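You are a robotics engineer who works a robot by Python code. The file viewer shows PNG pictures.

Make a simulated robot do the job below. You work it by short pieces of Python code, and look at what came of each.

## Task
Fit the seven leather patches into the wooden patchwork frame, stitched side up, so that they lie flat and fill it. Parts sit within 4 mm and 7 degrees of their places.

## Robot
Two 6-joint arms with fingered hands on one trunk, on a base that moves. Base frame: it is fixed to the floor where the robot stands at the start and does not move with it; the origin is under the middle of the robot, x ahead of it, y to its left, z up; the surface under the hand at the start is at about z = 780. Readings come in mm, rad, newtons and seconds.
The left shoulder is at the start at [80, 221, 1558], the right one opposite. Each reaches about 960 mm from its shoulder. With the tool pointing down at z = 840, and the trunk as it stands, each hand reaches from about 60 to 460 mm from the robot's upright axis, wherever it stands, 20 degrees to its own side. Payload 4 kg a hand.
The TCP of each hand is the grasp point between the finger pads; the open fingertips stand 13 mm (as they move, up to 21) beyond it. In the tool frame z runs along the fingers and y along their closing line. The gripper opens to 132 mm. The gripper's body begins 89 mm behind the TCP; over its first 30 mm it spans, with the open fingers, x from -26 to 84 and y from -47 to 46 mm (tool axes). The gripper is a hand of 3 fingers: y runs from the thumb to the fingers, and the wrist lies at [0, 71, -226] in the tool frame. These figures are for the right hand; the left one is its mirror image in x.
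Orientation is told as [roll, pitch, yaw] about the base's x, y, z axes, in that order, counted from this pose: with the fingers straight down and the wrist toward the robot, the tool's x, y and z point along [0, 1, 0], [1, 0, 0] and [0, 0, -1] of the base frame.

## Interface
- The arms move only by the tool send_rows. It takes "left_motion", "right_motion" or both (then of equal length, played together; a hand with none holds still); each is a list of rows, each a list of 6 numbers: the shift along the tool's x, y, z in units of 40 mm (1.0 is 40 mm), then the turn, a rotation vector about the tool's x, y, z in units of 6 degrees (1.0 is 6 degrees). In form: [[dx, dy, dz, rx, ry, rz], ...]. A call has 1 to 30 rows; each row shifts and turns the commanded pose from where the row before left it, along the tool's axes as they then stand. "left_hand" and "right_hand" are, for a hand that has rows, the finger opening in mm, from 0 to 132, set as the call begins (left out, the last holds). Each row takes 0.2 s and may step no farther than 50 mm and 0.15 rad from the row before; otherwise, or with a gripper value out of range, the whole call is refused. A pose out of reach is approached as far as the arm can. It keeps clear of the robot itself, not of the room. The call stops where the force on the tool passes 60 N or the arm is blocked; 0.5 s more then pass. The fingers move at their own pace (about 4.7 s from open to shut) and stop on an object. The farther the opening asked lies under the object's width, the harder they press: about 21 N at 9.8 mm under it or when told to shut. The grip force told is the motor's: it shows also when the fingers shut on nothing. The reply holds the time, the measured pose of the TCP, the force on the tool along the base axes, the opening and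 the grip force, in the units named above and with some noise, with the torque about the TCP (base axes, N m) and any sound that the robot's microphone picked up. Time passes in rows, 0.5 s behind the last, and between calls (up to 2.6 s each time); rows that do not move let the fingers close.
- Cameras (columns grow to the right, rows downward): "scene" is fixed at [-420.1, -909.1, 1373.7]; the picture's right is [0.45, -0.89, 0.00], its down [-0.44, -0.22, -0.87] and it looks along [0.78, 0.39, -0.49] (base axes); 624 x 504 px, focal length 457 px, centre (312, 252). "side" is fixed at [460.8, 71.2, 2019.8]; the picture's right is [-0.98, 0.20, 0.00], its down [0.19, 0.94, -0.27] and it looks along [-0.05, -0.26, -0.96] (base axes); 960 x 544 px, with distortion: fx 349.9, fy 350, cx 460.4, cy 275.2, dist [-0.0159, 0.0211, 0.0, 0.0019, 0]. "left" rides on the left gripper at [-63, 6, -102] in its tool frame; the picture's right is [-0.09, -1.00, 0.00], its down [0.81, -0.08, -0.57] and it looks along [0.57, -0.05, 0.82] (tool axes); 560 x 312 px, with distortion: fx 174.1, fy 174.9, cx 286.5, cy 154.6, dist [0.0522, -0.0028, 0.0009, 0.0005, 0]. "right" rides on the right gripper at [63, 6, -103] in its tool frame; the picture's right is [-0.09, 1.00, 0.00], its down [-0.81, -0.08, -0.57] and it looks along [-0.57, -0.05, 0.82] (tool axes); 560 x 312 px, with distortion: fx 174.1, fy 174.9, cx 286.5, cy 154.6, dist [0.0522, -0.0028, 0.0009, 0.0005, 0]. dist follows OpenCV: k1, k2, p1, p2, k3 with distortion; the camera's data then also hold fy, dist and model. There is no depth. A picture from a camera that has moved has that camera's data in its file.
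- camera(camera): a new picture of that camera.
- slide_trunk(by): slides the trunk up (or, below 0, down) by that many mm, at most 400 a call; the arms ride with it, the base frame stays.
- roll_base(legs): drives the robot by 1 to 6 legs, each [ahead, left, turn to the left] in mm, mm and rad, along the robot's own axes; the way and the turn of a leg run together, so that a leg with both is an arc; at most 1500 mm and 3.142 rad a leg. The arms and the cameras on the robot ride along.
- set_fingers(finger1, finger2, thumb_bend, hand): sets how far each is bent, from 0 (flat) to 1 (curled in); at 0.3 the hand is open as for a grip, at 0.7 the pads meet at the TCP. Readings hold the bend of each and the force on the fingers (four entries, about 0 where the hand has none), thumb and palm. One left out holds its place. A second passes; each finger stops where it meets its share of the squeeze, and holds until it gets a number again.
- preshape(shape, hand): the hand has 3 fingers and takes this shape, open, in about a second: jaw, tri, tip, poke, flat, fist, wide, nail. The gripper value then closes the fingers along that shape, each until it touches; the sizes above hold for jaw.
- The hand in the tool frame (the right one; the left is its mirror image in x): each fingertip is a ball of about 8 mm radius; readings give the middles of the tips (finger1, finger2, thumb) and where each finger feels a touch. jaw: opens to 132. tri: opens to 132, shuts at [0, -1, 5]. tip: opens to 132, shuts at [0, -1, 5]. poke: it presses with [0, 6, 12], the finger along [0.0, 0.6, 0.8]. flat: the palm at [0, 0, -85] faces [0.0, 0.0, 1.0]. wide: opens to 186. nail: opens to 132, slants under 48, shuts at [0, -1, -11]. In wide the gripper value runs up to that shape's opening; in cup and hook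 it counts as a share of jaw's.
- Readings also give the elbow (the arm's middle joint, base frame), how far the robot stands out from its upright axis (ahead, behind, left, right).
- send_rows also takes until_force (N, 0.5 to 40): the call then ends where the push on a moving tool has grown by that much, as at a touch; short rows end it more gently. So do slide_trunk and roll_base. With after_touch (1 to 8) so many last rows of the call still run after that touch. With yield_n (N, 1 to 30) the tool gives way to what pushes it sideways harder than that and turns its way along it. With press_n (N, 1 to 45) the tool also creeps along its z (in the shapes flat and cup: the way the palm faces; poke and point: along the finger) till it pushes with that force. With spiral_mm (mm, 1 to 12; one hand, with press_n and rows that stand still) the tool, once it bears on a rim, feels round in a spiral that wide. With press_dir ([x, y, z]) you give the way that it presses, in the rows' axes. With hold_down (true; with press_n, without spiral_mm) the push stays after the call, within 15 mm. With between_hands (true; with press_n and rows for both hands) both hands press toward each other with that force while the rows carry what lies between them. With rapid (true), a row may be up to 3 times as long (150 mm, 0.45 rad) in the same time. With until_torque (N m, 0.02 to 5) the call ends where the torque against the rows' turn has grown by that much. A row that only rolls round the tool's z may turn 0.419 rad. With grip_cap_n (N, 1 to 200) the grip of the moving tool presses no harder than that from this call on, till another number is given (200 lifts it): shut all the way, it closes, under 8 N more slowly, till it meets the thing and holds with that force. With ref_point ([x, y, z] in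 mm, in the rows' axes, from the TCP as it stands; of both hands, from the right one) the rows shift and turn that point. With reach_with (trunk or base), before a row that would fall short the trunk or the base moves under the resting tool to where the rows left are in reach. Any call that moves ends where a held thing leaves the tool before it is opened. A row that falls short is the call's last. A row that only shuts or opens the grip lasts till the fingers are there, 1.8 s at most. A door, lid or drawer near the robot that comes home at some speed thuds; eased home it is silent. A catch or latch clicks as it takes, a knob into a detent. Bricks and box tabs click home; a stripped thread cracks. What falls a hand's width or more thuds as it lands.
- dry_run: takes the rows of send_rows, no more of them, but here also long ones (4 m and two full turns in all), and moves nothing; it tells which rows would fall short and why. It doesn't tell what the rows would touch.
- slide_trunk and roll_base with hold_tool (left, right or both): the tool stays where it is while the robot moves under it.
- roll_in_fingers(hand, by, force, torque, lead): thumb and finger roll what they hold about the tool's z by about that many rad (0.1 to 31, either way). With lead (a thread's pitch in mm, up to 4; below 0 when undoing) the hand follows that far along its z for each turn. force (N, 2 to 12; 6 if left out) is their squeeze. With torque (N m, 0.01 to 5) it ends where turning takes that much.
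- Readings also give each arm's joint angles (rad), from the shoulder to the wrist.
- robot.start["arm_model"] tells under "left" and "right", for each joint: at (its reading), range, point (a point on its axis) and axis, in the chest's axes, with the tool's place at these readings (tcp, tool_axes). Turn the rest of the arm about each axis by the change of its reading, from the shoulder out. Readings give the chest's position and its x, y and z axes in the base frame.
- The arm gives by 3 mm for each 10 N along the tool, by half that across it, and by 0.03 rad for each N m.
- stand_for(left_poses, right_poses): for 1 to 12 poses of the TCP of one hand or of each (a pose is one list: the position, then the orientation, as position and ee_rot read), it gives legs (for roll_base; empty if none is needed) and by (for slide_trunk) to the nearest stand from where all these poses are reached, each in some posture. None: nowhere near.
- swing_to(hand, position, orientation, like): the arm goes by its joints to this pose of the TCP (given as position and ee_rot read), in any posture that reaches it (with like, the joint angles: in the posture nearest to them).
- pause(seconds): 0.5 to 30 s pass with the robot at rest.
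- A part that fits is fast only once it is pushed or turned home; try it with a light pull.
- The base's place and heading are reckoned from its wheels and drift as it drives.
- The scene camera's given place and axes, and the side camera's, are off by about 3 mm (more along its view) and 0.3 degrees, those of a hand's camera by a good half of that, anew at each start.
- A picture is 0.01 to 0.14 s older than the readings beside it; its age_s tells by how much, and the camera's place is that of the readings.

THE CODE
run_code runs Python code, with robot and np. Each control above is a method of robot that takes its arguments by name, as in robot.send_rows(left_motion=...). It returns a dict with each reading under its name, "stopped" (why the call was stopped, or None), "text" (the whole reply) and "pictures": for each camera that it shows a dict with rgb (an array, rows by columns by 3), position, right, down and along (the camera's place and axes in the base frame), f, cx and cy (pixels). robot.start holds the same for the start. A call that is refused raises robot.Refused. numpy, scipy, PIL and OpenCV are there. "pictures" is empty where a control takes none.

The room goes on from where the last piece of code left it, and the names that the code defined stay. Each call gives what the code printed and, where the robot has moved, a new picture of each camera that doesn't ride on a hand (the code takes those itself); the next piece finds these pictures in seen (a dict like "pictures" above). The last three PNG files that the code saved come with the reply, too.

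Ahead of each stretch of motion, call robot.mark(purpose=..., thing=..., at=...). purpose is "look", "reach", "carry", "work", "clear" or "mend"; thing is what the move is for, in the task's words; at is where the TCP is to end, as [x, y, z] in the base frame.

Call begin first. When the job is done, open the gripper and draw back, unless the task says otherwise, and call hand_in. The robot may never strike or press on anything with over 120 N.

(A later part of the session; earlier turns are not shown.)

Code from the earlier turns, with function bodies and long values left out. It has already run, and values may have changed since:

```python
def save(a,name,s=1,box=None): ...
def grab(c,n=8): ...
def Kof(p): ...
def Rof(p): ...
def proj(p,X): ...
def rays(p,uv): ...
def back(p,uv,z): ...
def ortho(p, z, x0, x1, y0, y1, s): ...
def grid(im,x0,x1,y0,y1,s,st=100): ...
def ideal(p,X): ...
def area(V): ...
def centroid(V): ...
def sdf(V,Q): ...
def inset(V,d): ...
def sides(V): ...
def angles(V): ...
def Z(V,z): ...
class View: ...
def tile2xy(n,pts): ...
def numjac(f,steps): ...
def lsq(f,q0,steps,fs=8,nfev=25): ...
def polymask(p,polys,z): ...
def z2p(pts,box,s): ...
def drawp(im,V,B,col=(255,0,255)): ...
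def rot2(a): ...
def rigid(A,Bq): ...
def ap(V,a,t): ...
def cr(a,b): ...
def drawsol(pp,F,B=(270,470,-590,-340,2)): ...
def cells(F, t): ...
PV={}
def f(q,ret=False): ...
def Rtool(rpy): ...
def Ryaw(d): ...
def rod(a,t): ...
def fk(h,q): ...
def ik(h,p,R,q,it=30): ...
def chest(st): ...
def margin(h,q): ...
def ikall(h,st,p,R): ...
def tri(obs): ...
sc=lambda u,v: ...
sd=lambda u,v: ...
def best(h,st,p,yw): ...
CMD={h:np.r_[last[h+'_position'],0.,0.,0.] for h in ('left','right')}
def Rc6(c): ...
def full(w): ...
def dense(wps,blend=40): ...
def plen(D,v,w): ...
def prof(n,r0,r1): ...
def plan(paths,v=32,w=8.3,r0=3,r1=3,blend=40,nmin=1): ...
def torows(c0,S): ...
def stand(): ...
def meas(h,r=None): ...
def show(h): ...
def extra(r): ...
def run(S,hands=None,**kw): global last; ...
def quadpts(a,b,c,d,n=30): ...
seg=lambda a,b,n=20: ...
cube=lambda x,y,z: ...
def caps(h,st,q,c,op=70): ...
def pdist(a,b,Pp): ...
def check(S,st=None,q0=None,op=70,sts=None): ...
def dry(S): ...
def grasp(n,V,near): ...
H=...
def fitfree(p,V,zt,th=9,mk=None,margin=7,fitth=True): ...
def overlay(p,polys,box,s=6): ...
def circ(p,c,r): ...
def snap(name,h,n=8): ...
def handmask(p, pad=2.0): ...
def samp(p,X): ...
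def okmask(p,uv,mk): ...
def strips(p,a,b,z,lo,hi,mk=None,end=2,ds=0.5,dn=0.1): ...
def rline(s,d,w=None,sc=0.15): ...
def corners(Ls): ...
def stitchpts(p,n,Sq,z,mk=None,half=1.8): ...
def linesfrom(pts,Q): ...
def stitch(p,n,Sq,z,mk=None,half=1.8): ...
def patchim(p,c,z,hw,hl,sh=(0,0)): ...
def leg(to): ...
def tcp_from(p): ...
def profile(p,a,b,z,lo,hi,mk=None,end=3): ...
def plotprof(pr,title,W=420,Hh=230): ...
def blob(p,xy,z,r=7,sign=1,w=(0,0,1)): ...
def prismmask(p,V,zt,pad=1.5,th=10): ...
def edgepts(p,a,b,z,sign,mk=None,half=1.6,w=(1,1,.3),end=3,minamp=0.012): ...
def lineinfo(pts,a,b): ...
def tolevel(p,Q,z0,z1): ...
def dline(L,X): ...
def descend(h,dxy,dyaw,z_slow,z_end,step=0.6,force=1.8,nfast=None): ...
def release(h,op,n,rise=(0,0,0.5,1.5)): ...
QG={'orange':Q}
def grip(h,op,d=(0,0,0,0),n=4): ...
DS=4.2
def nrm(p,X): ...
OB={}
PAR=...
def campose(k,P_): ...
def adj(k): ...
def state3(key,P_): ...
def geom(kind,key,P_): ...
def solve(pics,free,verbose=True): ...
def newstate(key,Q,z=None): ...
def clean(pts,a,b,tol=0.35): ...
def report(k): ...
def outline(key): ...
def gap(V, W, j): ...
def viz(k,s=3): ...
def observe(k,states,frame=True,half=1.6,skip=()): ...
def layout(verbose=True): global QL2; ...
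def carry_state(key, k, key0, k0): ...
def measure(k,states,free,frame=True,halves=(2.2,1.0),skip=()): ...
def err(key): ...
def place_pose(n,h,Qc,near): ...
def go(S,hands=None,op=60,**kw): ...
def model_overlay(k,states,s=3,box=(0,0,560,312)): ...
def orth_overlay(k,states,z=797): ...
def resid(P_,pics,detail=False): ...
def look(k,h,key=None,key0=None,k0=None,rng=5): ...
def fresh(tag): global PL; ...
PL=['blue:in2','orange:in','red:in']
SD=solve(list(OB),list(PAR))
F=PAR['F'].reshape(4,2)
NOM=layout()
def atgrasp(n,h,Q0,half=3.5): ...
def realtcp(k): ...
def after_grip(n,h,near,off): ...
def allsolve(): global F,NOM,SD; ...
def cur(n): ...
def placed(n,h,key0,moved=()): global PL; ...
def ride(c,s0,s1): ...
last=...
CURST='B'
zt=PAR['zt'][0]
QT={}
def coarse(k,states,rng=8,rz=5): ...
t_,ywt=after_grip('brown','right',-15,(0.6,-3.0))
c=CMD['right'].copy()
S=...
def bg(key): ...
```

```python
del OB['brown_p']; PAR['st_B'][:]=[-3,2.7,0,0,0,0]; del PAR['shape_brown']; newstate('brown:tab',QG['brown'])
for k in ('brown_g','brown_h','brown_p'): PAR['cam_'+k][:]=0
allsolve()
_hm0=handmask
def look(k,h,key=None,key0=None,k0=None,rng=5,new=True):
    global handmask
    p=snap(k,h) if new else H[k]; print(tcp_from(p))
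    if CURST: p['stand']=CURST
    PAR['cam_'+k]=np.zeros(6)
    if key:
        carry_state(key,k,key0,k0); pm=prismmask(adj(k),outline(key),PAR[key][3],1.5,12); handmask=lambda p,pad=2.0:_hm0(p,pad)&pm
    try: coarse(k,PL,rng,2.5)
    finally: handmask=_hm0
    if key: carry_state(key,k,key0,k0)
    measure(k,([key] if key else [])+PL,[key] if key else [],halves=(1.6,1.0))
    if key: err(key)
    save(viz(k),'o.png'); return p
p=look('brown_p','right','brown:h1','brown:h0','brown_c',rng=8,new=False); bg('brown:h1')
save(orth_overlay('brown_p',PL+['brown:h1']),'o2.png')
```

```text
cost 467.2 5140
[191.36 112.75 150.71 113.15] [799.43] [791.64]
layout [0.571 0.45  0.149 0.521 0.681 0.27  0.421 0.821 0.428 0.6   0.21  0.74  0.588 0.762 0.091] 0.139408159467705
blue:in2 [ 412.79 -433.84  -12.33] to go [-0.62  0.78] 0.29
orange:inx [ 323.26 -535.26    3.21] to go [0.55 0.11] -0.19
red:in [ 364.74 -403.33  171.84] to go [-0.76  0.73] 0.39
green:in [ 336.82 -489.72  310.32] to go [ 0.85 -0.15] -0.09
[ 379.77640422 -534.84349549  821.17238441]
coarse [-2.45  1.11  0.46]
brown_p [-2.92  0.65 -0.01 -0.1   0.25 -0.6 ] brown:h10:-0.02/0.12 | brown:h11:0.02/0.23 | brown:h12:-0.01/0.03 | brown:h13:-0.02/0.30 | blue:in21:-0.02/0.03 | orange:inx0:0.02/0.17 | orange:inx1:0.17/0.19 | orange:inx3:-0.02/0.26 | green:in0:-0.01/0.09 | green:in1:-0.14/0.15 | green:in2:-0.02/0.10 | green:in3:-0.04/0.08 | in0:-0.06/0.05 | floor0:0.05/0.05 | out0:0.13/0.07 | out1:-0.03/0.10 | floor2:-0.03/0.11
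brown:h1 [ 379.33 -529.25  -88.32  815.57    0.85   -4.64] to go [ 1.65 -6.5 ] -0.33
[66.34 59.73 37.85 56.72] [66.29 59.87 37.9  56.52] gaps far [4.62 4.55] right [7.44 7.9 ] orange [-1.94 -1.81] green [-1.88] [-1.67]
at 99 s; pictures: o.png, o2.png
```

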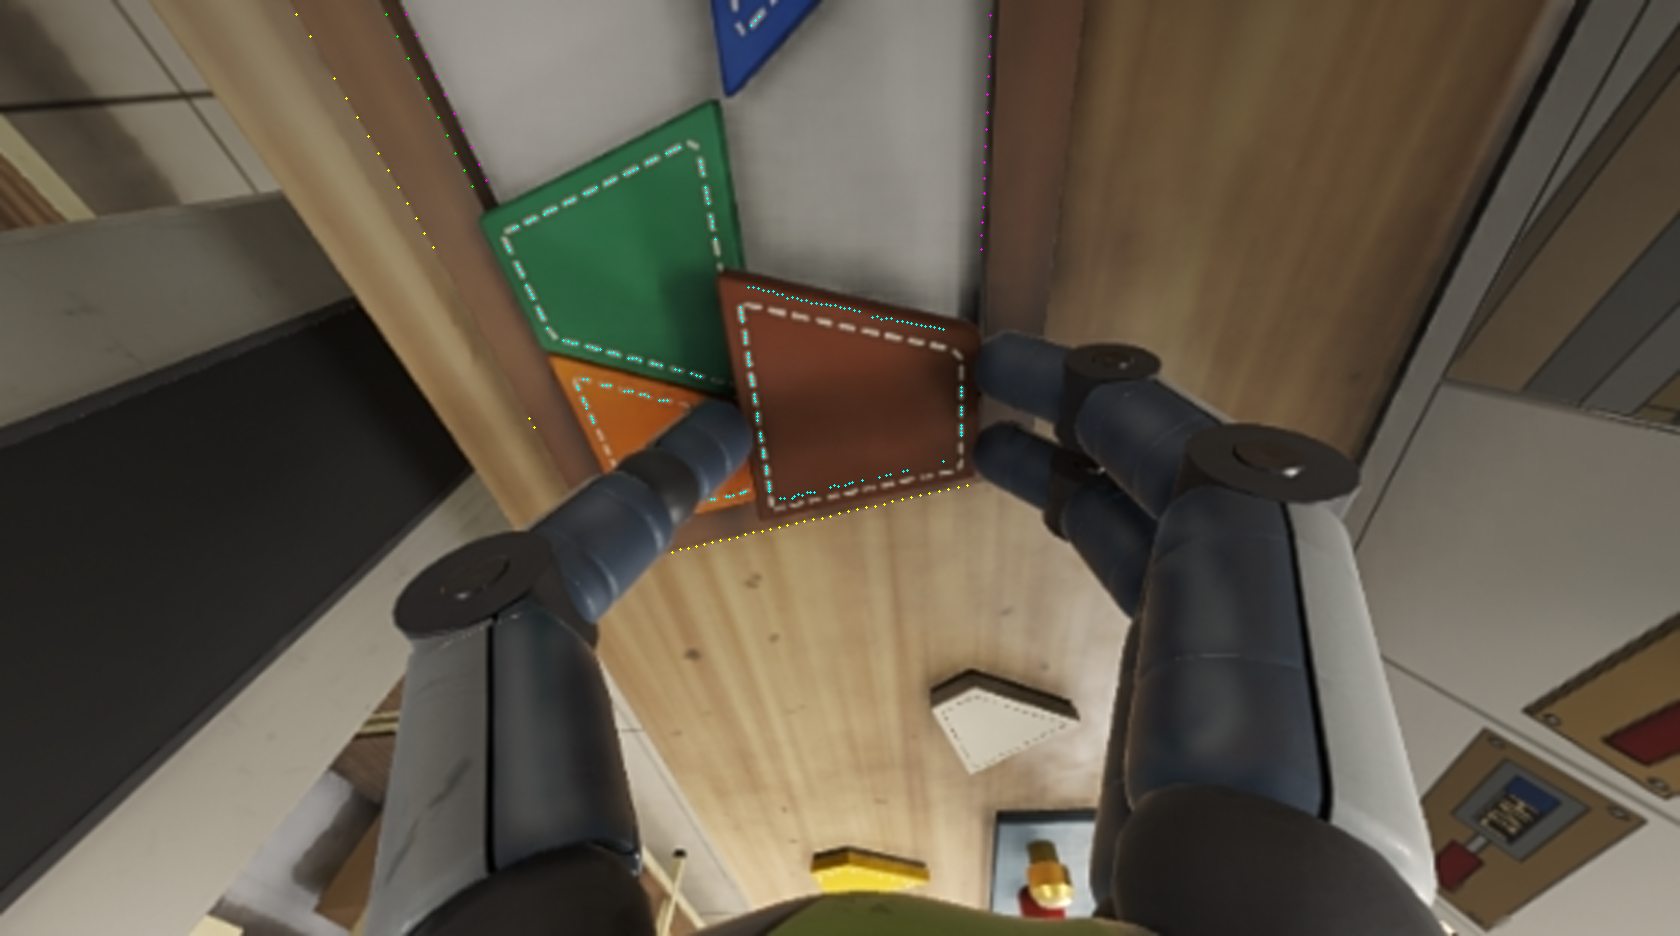

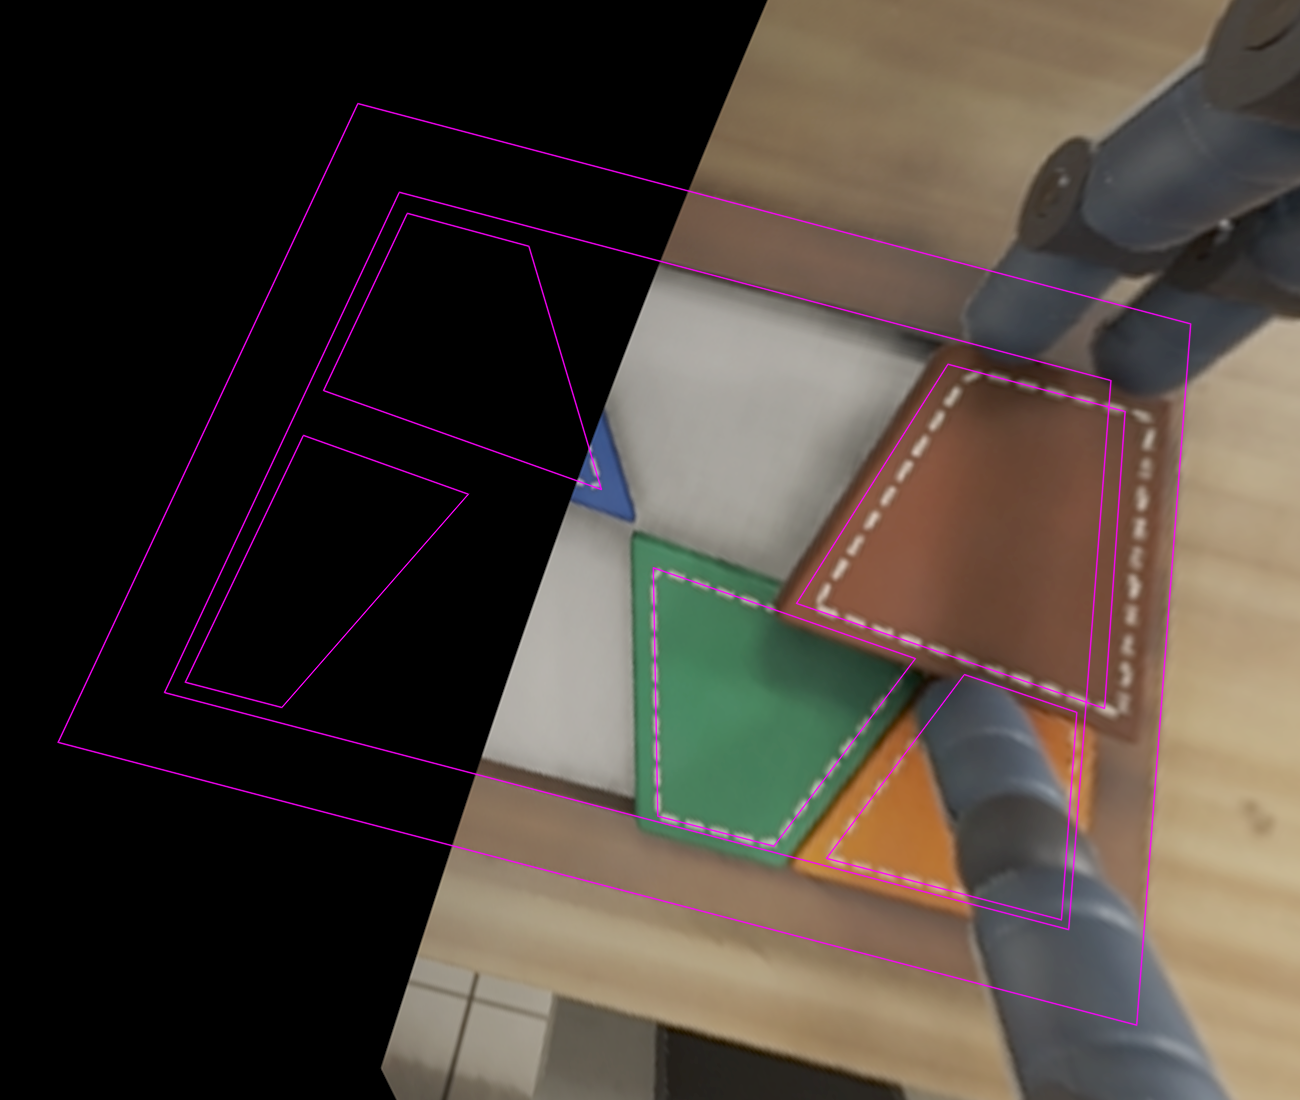

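```python
pa=adj('brown_c'); Qc,rm=stitch(pa,'brown',state3('brown:tab',PAR)[:,:2]+[-1.4,1.2],zt,handmask(pa,.7),half=2.8); print(rm); newstate('brown:h0',Qc,zt)
carry_state('brown:h1','brown_p','brown:h0','brown_c'); measure('brown_p',['brown:h1']+PL,['brown:h1'],halves=(1.6,1.0)); err('brown:h1'); bg('brown:h1')
allsolve(); report('brown_p'); err('brown:h1'); print(SD['brown:h1'].round(2),PAR['st_B'].round(2)); bg('brown:h1'); print(realtcp('brown_p'),realtcp('brown_g'))
save(viz('brown_p'),'o.png')
```

```text
[0.07, 0.08, 0.01, 0.05]
brown_p [-2.92  0.7   0.   -0.07  0.23 -0.6 ] brown:h10:-0.01/0.12 | brown:h11:-0.00/0.20 | brown:h12:-0.00/0.10 | brown:h13:0.00/0.09 | blue:in21:-0.02/0.02 | orange:inx0:0.03/0.17 | orange:inx1:0.17/0.19 | orange:inx3:0.04/0.26 | green:in0:-0.01/0.10 | green:in1:-0.13/0.14 | green:in2:-0.02/0.09 | green:in3:-0.05/0.08 | in0:-0.07/0.06 | floor0:0.05/0.05 | out0:0.12/0.07 | out1:-0.04/0.09 | floor2:-0.01/0.12
brown:h1 [ 378.45 -532.43  -89.15  816.26    1.68   -0.4 ] to go [ 2.53 -3.32] 0.15
[66.34 59.73 37.85 56.72] [66.29 59.87 37.9  56.52] gaps far [4.82 4.44] right [4.5  4.47] orange [-2.05 -1.68] green [-1.4] [-1.52]
cost 490.8 5420
[191.39 112.79 150.71 113.15] [799.43] [791.65]
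layout [0.571 0.451 0.149 0.521 0.681 0.27  0.421 0.821 0.429 0.6   0.21  0.74  0.593 0.767 0.093] 0.13148898340199142
blue:in2 [ 412.85 -433.84  -12.34] to go [-0.65  0.78] 0.3
orange:inx [ 323.36 -535.3     3.15] to go [0.5  0.17] -0.17
red:in [ 364.8  -403.31  171.84] to go [-0.77  0.73] 0.38
green:in [ 336.91 -489.74  310.43] to go [ 0.81 -0.13] -0.15
brown_p [-0.3   0.11 -0.08 -0.06 -0.02 -0.04] brown:h10:-0.00/0.12 | brown:h11:-0.00/0.19 | brown:h12:0.00/0.09 | brown:h13:0.00/0.08 | blue:in21:-0.00/0.02 | orange:inx0:0.03/0.16 | orange:inx1:0.12/0.19 | orange:inx3:0.03/0.25 | green:in0:0.01/0.10 | green:in1:-0.09/0.14 | green:in2:-0.00/0.09 | green:in3:-0.02/0.07 | in0:-0.07/0.05 | floor0:0.04/0.05 | out0:0.09/0.08 | out1:-0.05/0.09 | floor2:-0.03/0.12
brown:h1 [ 378.57 -532.43  -89.12  816.2     1.44   -0.31] to go [ 2.46 -3.3 ] 0.15
[2.61 2.69 7.61 1.2  0.96 0.65] [-2.36  0.76 -0.02  0.01 -0.02 -0.53]
[66.25 59.73 37.92 56.67] [66.25 59.85 37.92 56.5 ] gaps far [4.72 4.44] right [4.54 4.41] orange [-2.02 -1.68] green [-1.38] [-1.52]
[ 376.90220865 -534.08214988  821.06402701] [ 542.55699502 -943.47214933  796.36242002]
at 99 s; pictures: o.png
```

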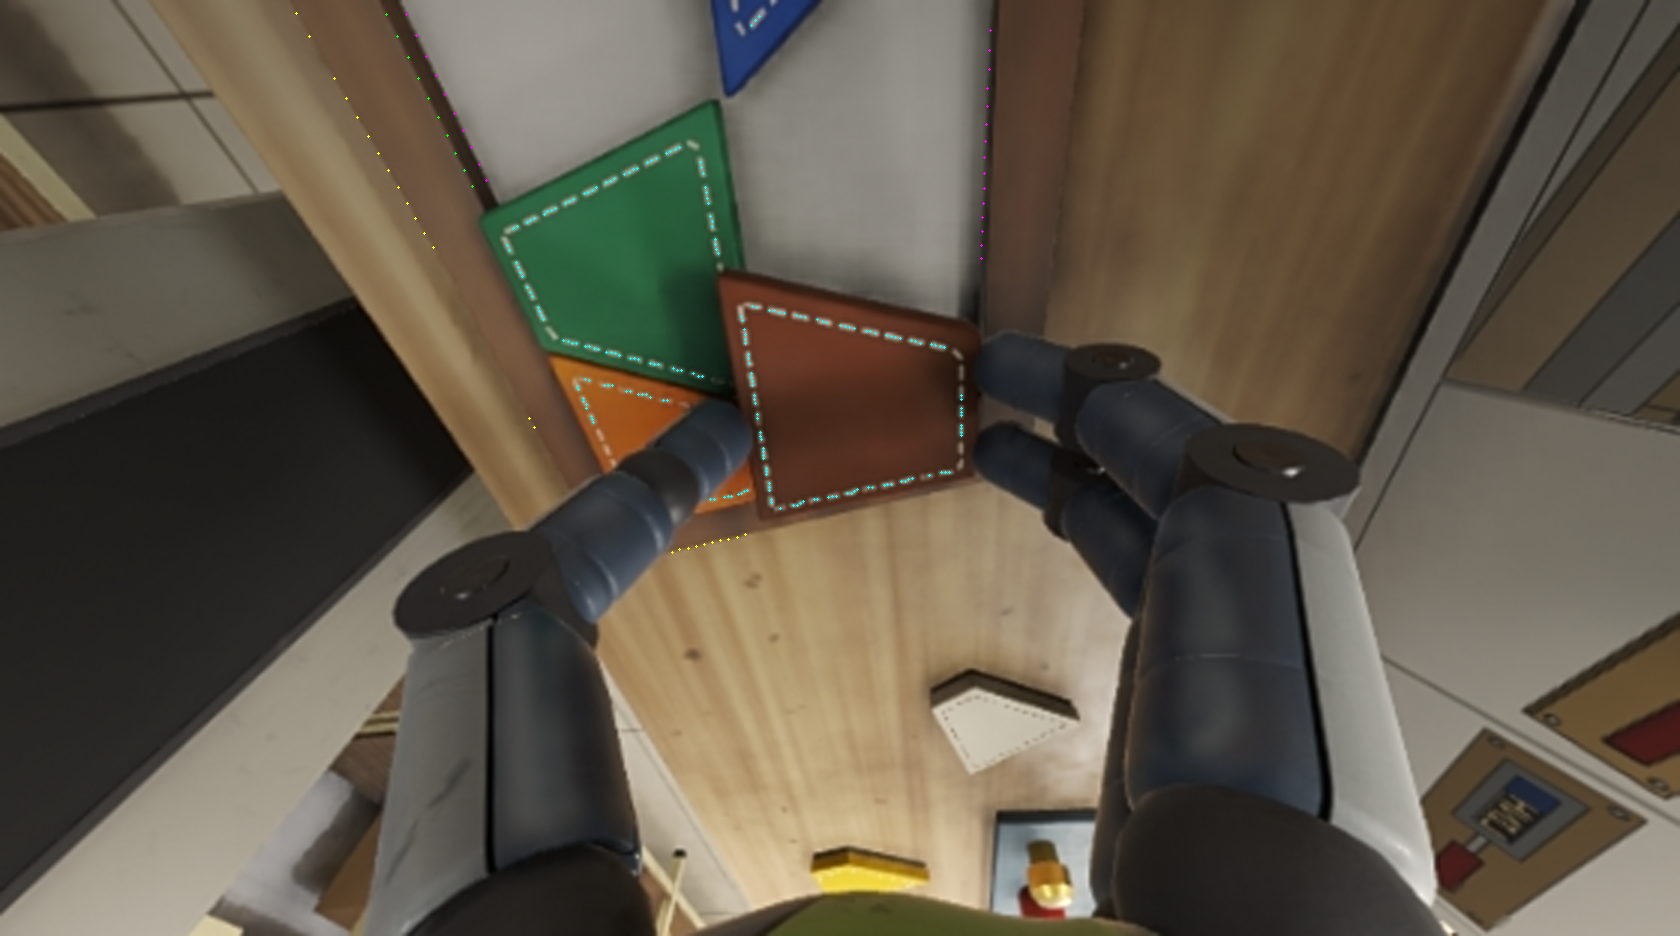

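```python
descend('right',np.array([2.4,-3.2]),0.15,816.4,808.5,step=0.8,nfast=3,force=1.6); print(last.get('right_touch'))
```

```text
right t 101.3 stop stopped in row 11 (right hand): the force on the tool changed by as much as was asked; the commanded pose now lies on the row's line, as far along as the tool got cmd [ 381.4 -539.4  812.2  -15.3   -0.1    0.3] meas [ 381.4  -539.4   812.2   -15.3    -0.15    0.34] F [-0.3, 0.5, 1.3] open 52.7 gf 7.8 [3.6, 3.5, 0.1, 0.0, 8.3, 0.0] tips [[11.9, 33.7, 4.4], [-11.7, 35.1, 5.2], [-0.1, -35.6, 3.8]] q [-0.733, -0.017, 0.0, 1.267, 0.539, -1.709, 0.86]
[[11.2, 27.8, 5.2], [-12.0, 28.9, 4.9], [-0.1, -31.7, 8.1]]
at 101 s; pictures: scene, side
```

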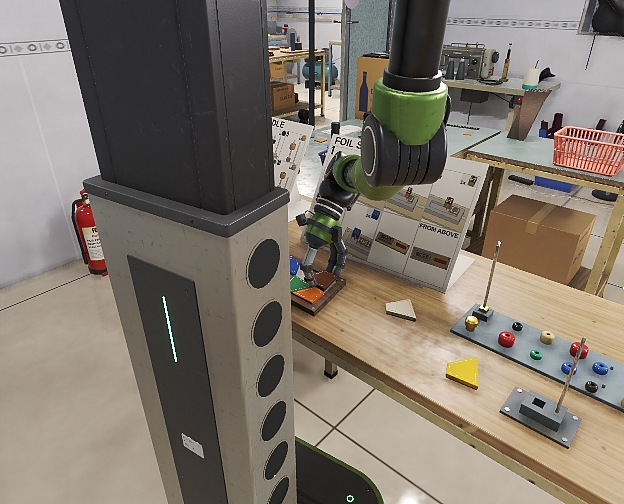

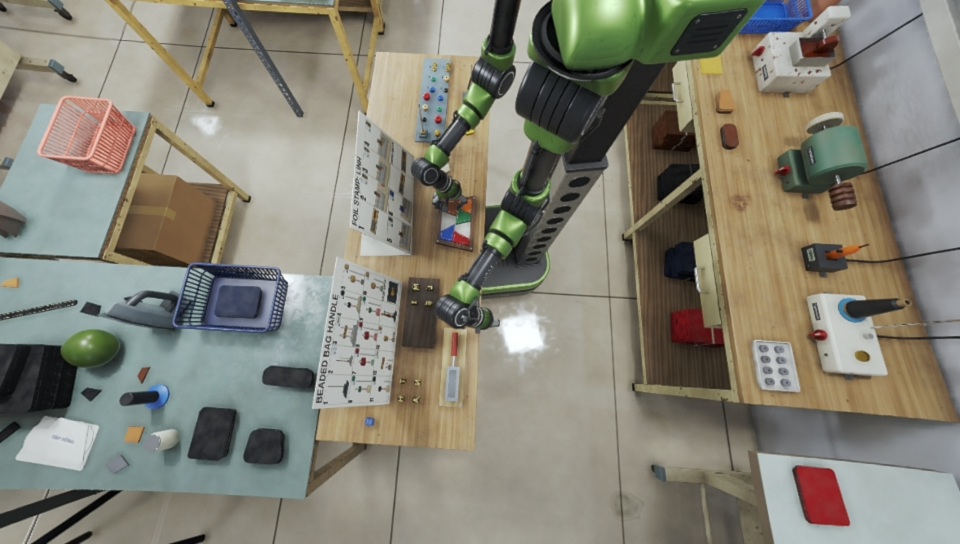

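```python
p=look('brown_t','right','brown:h2','brown:h1','brown_p',rng=4); bg('brown:h2'); print(realtcp('brown_t'))
```

```text
[ 380.93808934 -539.41233836  811.98540547]
coarse [1.29 1.17 1.2 ]
brown_t [ 0.89  0.99  0.85 -0.1  -0.01 -0.09] brown:h20:0.00/0.11 | brown:h21:-0.01/0.17 | brown:h22:0.02/0.12 | brown:h23:-0.00/0.09 | orange:inx0:-0.02/0.10 | orange:inx1:0.13/0.21 | orange:inx3:-0.00/0.19 | green:in0:0.03/0.07 | green:in1:-0.06/0.13 | green:in2:-0.03/0.13 | green:in3:-0.02/0.06 | in0:-0.12/0.08 | floor0:0.05/0.06 | out0:0.04/0.08 | out1:-0.03/0.09 | floor2:-0.00/0.17
brown:h2 [ 380.8  -536.09  -88.97  807.92    1.5    -0.32] to go [0.24 0.35] 0.06
[66.25 59.73 37.92 56.67] [66.25 59.85 37.92 56.5 ] gaps far [1.6  1.38] right [1.02 0.98] orange [1.34 1.64] green [1.87] [1.79]
[ 379.25111935 -537.73279838  812.7833456 ]
at 101 s; pictures: o.png
```

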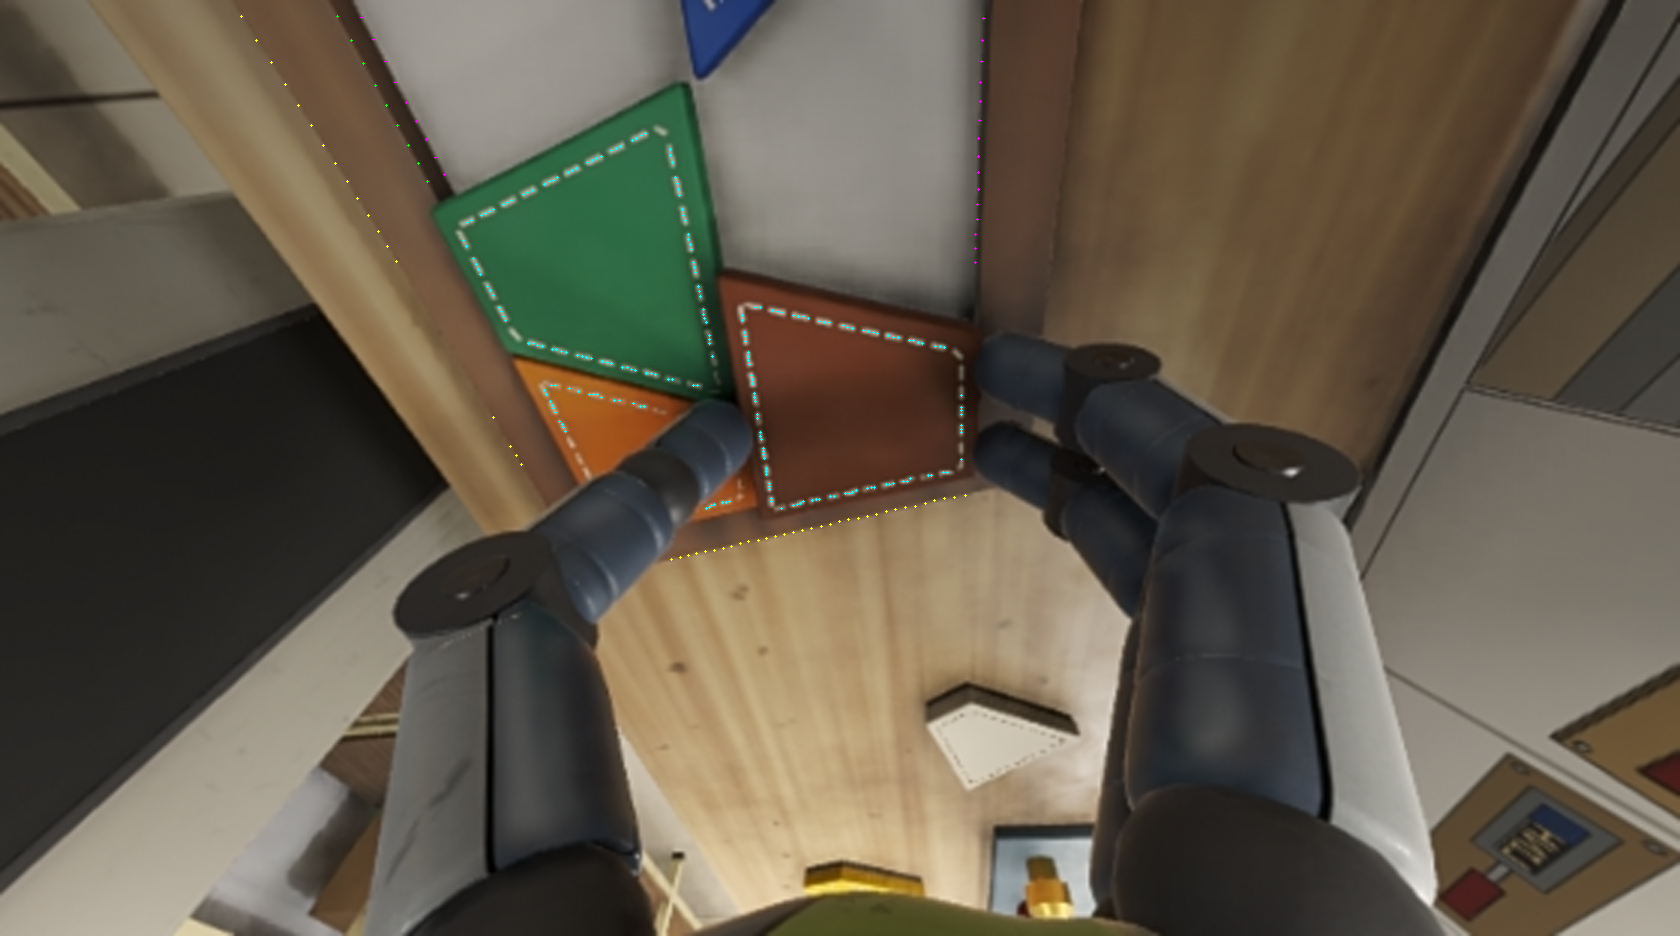

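```python
CMD['right'][2]=811.6
release('right',68,'brown',(0.6,0.8,1.8,5,12,19,24,26))
```

```text
right t 104.2 stop None cmd [ 382.8 -544.3  837.6  -15.2    0.     0. ] meas [ 381.4  -540.    839.5   -15.3    -0.07    0.2 ] F [-0.8, 0.9, -0.4] open 67.3 gf 0.0 [0.1, 0.1, 0.0, 0.1, 0.0, 0.0] tips [[11.2, 41.5, 5.0], [-11.9, 41.6, 4.4], [-0.4, -42.2, 4.2]] q [-0.731, -0.047, 0.0, 1.381, 0.545, -1.777, 0.902]
at 104 s; pictures: scene, side
```

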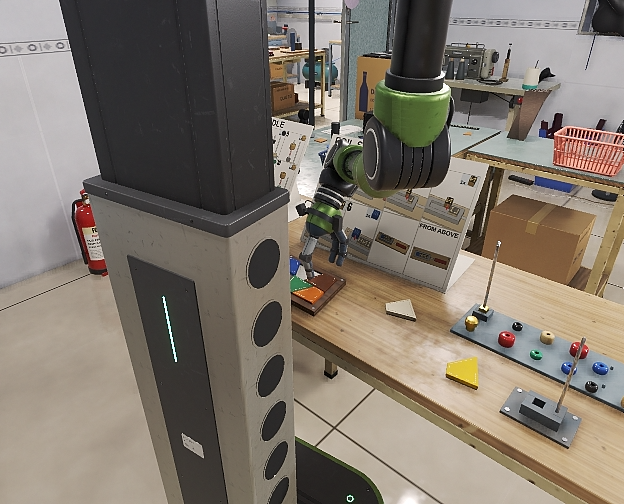

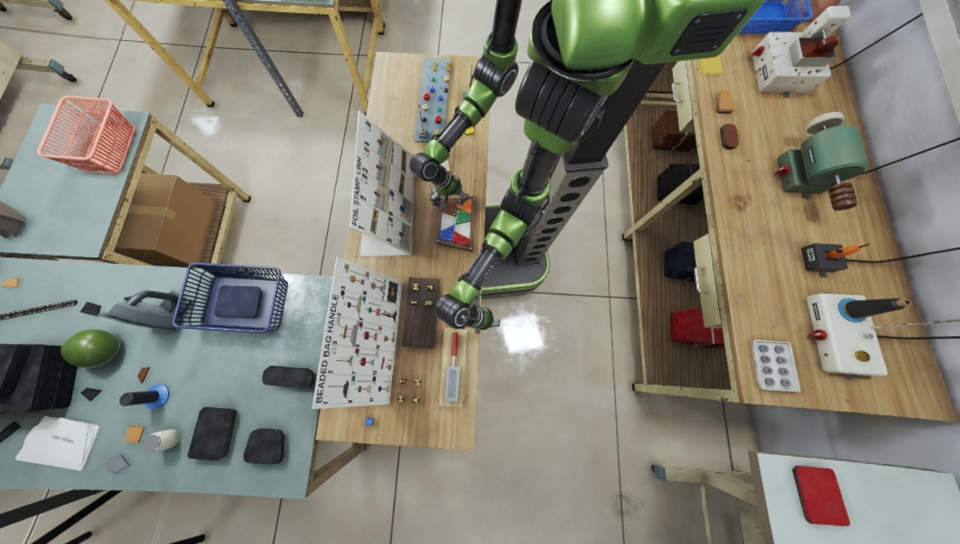

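```python
placed('brown','right','brown:h2'); allsolve(); bg('brown:in'); print(realtcp('brown_r'),CMD['right'])
H['scene6']=grab('scene'); save(H['scene6']['rgb'],'sc.png',12,(280,235,365,325))
```

```text
[ 381.48988942 -540.86824758  838.44536817]
coarse [ 0.53  2.04 -1.07]
brown_r [ 0.74  1.98 -0.44 -0.05 -0.05 -0.12] orange:inx0:0.01/0.15 | orange:inx1:0.01/0.07 | orange:inx2:-0.04/0.15 | orange:inx3:-0.01/0.17 | green:in0:0.01/0.15 | green:in1:-0.05/0.16 | green:in2:-0.01/0.13 | green:in3:-0.02/0.08 | brown:chk0:0.01/0.16 | brown:chk1:-0.01/0.20 | brown:chk2:0.01/0.03 | brown:chk3:-0.02/0.12 | in0:-0.10/0.05 | floor0:0.00/0.05 | out0:0.10/0.11 | out1:0.02/0.08 | screw2:-0.16/0.20 | floor2:-0.03/0.04
free fit [ 381.29 -536.17  -89.1   800.19   -0.      0.83]
brown_r [ 0.84  1.89 -0.58 -0.06  0.05 -0.08] orange:inx0:0.01/0.15 | orange:inx1:-0.01/0.08 | orange:inx2:-0.05/0.15 | orange:inx3:0.01/0.17 | green:in0:-0.00/0.15 | green:in1:-0.07/0.17 | green:in2:-0.00/0.13 | green:in3:-0.05/0.09 | brown:in0:0.15/0.16 | brown:in1:-0.00/0.19 | brown:in2:0.12/0.04 | brown:in3:-0.01/0.12 | in0:-0.11/0.05 | floor0:0.01/0.05 | out0:0.10/0.11 | out1:-0.04/0.08 | screw2:-0.09/0.19 | floor2:-0.11/0.04
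cost 541.8 6099
[191.4  112.84 150.71 113.13] [799.46] [791.65]
layout [0.571 0.45  0.149 0.522 0.681 0.269 0.422 0.821 0.428 0.6   0.209 0.74  0.581 0.736 0.067] 0.13449944576506218
blue:in2 [ 412.84 -433.82  -12.34] to go [-0.64  0.81] 0.27
orange:inx [ 323.31 -535.27    3.11] to go [0.46 0.12] -0.14
red:in [ 364.79 -403.29  171.85] to go [-0.79  0.77] 0.37
green:in [ 336.88 -489.69  310.34] to go [ 0.75 -0.24] -0.09
brown:in [ 381.13 -536.44  -89.06] to go [-0.11  0.73] 0.1
[66.42 60.   38.02 56.87] [66.43 60.05 38.   56.65] gaps far [1.09 0.87] right [0.67 0.53] orange [1.68 1.99] green [2.25] [2.19]
[ 379.65511349 -538.2094467   837.9201077 ] [ 382.77087954 -544.33149761  837.6         -15.17734749    0.            0.        ]
at 104 s; pictures: o.png, sc.png
```

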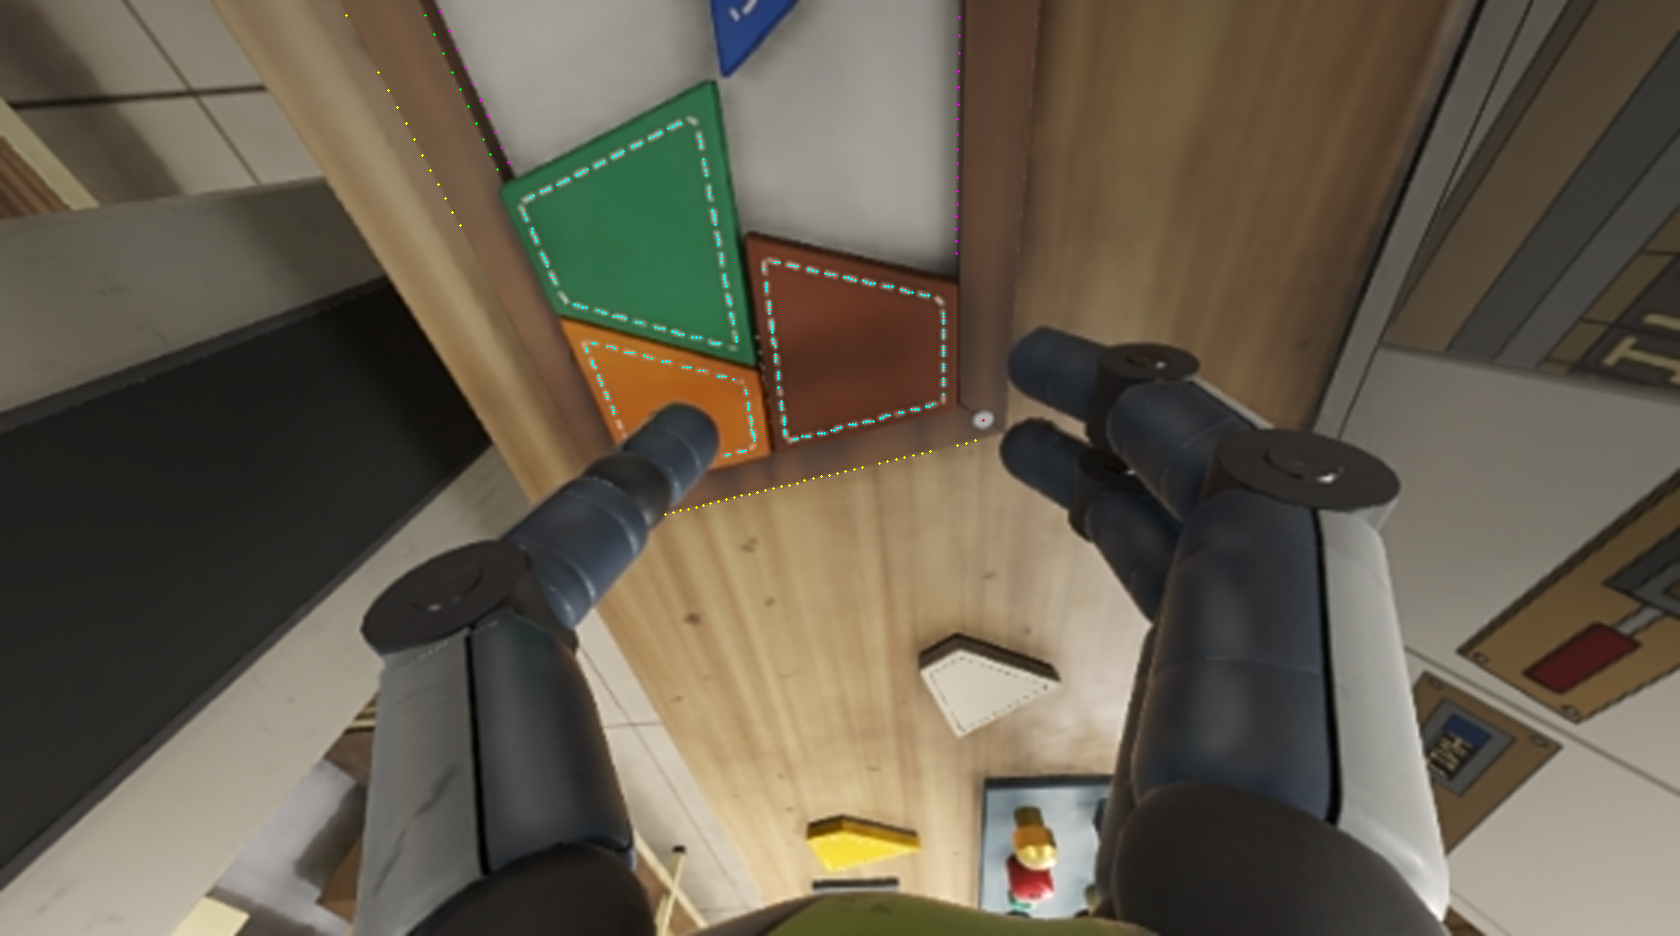

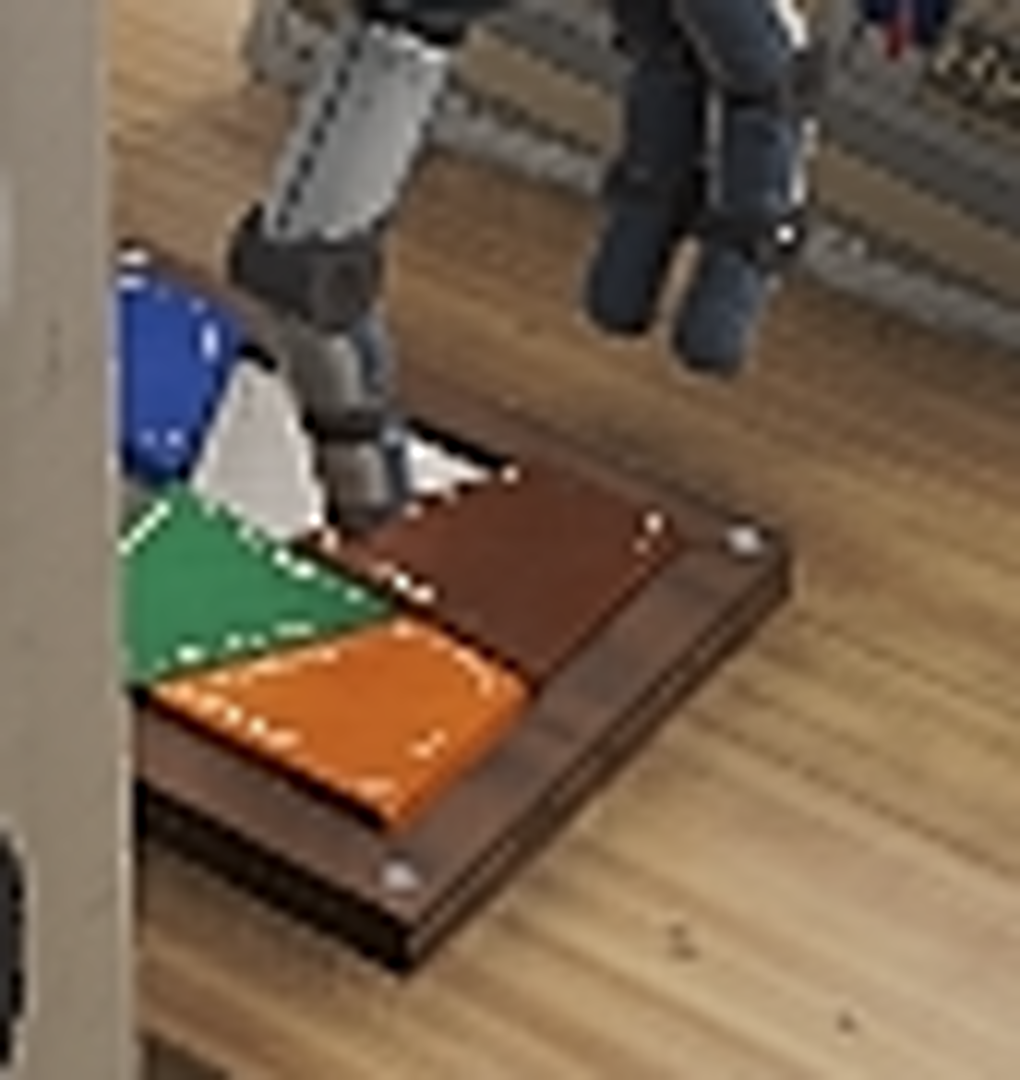

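```python
def w2cmd(xy,yw):
    s=PAR['st_B']; o=np.array([370,-470.]); return o+rot2(-s[5]*1e-2)@(np.array(xy)-s[:2]-o)+[1.2,-4.6], yw-np.degrees(s[5]*1e-2)
print((state3('brown:tab',PAR)[:,:2]-inset(PV['brown'],DS)).mean(0),(QT['cream','right_park']-inset(PV['cream'],DS)).mean(0))
a,t=rigid(NOM['yellow'],PV['yellow']); Qy=ap(inset(NOM['yellow'],DS),a,t)+[1.5,-1.2]
print('tip seen',back(adj('right_park'),z2p([(450,52)],(0,0),3),zt).round(1),Qy.round(1))
g,yw,w,m=grasp('yellow',inset(Qy,-DS),-79); g,yw=w2cmd(g,yw); print(g,yw,w,m); c=CMD['right'].copy()
robot.mark(purpose='reach',thing='yellow leather patch',at=[float(g[0]),float(g[1]),796.5])
S=plan({'right':[(g[0],g[1],834,yw),(g[0],g[1],796.2,yw)]},v=30,blend=24,r0=2,r1=6)
go(S,op=68)
```

```text
[1.55577279 0.21365245] [ 1.47843797 -1.57373828]
tip seen [[ 285.8 -892.2  791.6]] [[ 246.3 -856.4]
 [ 223.5 -859. ]
 [ 217.6 -906. ]
 [ 280.7 -894.1]]
[ 248.23746195 -886.03314932] -78.87806206715724 52.406465172202026 9
right rows 18 joint margin (0.07, 4, 13) max dq 0.2 clear {'beads': (47, 'f1', 10), 'rod2': (54, 'wrist', 17)}
arm-arm (221, 'upper', 'upper', 12)
NOT RUN right hand would fall short: row 10, 11, 12, 13, 14, 15, 16, 17 (row 10: the arm would meet the robot's body; short by 11.0 mm and 0.035 rad; another posture of the arm reaches the last pose; with reach_with the robot looks for a place from which the rows are in reach)
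right fingertips at the last pose, as now bent (base frame): [[267.0, -921.0, 793.0], [243.0, -926.0, 793.0], [239.0, -840.0, 794.0]]
at 104 s; pictures: scene, side
```

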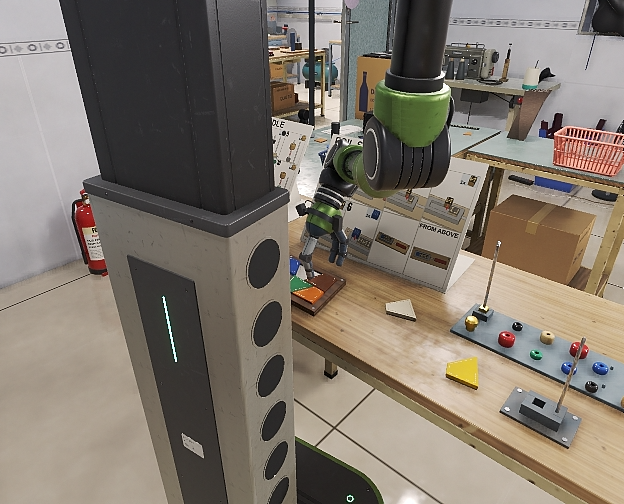

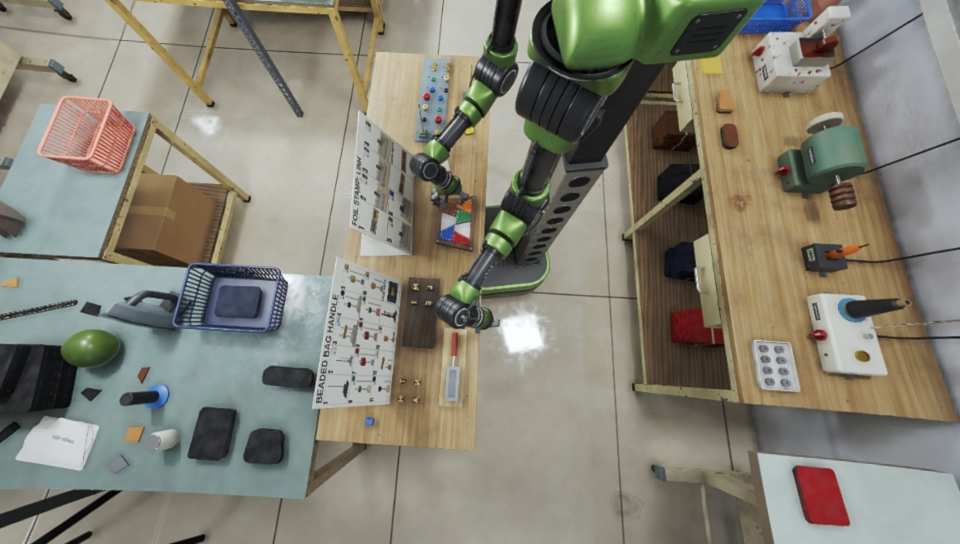

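```python
for wp in [[(390,-720,836,-40),(320,-860,836,-65),(g[0],g[1],830,yw),(g[0],g[1],796.2,yw)],[(390,-720,836,-40),(320,-860,836,-65,-5,0),(g[0],g[1],825,yw,8,0),(g[0],g[1],796.2,yw)]]:
    S=plan({'right':wp},v=30,blend=24,r0=2,r1=6); q=check(S,op=68); dry(S); print(q['right'].round(2))
print(robot.stand_for(right_poses=[[float(g[0]),float(g[1]),796.,0,0,float(np.radians(yw))],[float(g[0]),float(g[1]),834.,0,0,float(np.radians(yw))]])['text'])
print(last['right_elbow'],last['stands out'])
```

```text
right rows 19 joint margin (0.06, 4, 12) max dq 0.15 clear {'rod1': (39, 'wrist', 10), 'beads': (-1, 'f1', 10), 'rod2': (54, 'wrist', 18)}
arm-arm (227, 'upper', 'upper', 15)
every row is in reach
right fingertips at the last pose, as now bent (base frame): [[267.0, -921.0, 793.0], [243.0, -926.0, 793.0], [238.0, -840.0, 794.0]]
[ 1.09 -0.34  1.5   0.14 -1.85  0.2 ]
right rows 19 joint margin (-0.0, 4, 14) max dq 0.18 clear {'rod1': (44, 'wrist', 10), 'beads': (0, 'f1', 10), 'rod2': (49, 'wrist', 15)}
arm-arm (234, 'upper', 'wrist', 0)
every row is in reach
right fingertips at the last pose, as now bent (base frame): [[267.0, -921.0, 793.0], [243.0, -926.0, 793.0], [239.0, -840.0, 794.0]]
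[ 1.09 -0.34  1.5   0.14 -1.85  0.2 ]
legs: []
by: 0.0
[189.0, -753.9, 1181.1] [404.0, 290.0, 537.0, 321.0]
at 104 s; pictures: scene, side
```

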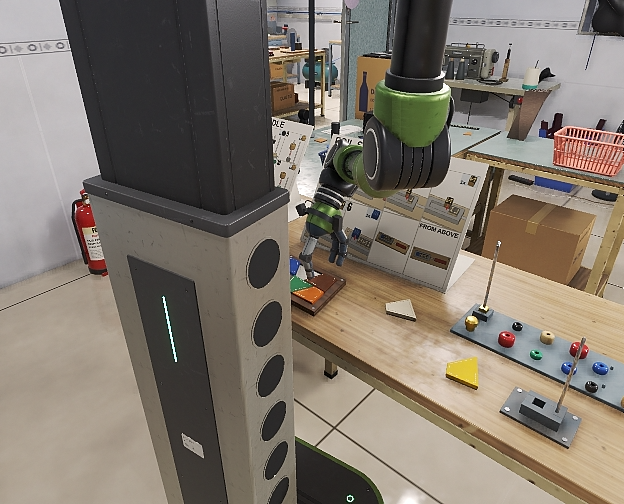

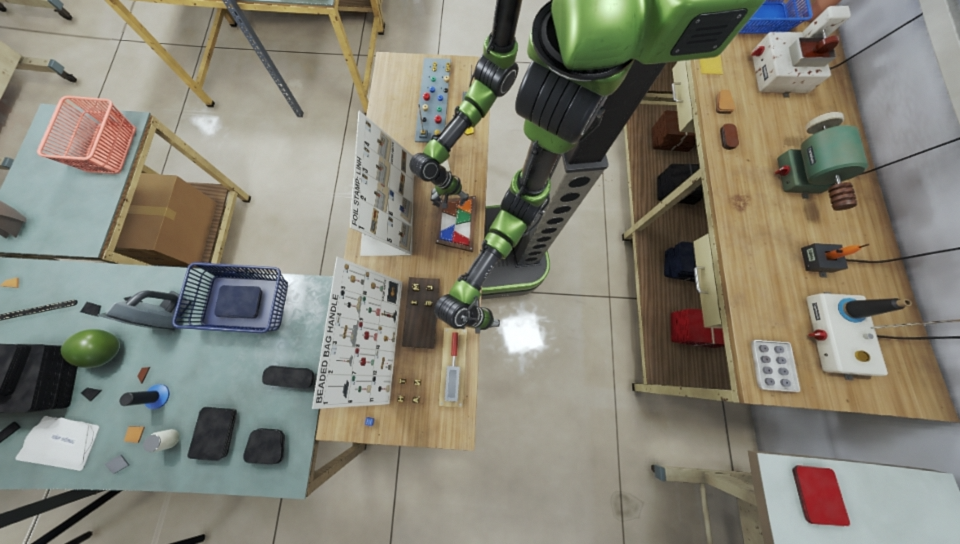

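```python
for bx in (0,10,20,30):
    S=plan({'right':[(335+bx,-730,836,-45),(278+bx*0.7,-848,833,-70),(g[0],g[1],828,yw),(g[0],g[1],796.2,yw)]},v=30,blend=24,r0=2,r1=6); print(bx); q=check(S,op=68); dry(S)
```

```text
0
right rows 18 joint margin (0.08, 4, 12) max dq 0.18 clear {'beads': (29, 'f1', 10), 'rod2': (54, 'wrist', 17)}
arm-arm (225, 'upper', 'upper', 13)
right hand would fall short: row 11, 12, 13, 14, 15 (row 11: the arm would meet the robot's body; short by 25.0 mm and 0.087 rad; another posture of the arm reaches the last pose; with reach_with the robot looks for a place from which the rows are in reach)
right fingertips at the last pose, as now bent (base frame): [[267.0, -921.0, 794.0], [243.0, -925.0, 794.0], [239.0, -840.0, 795.0]]
10
right rows 18 joint margin (0.08, 4, 12) max dq 0.17 clear {'beads': (23, 'f1', 10), 'rod2': (54, 'wrist', 17)}
arm-arm (226, 'upper', 'upper', 13)
every row is in reach
right fingertips at the last pose, as now bent (base frame): [[267.0, -921.0, 794.0], [243.0, -925.0, 794.0], [238.0, -840.0, 795.0]]
20
right rows 18 joint margin (0.08, 4, 12) max dq 0.17 clear {'beads': (16, 'f1', 10), 'rod2': (54, 'wrist', 17)}
arm-arm (226, 'upper', 'upper', 14)
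every row is in reach
right fingertips at the last pose, as now bent (base frame): [[267.0, -921.0, 794.0], [243.0, -925.0, 794.0], [238.0, -840.0, 795.0]]
30
right rows 19 joint margin (0.08, 4, 13) max dq 0.16 clear {'beads': (13, 'f1', 10), 'rod1': (56, 'wrist', 9), 'rod2': (54, 'wrist', 18)}
arm-arm (227, 'upper', 'upper', 14)
every row is in reach
right fingertips at the last pose, as now bent (base frame): [[267.0, -921.0, 793.0], [244.0, -925.0, 794.0], [239.0, -840.0, 794.0]]
at 104 s; pictures: scene, side
```

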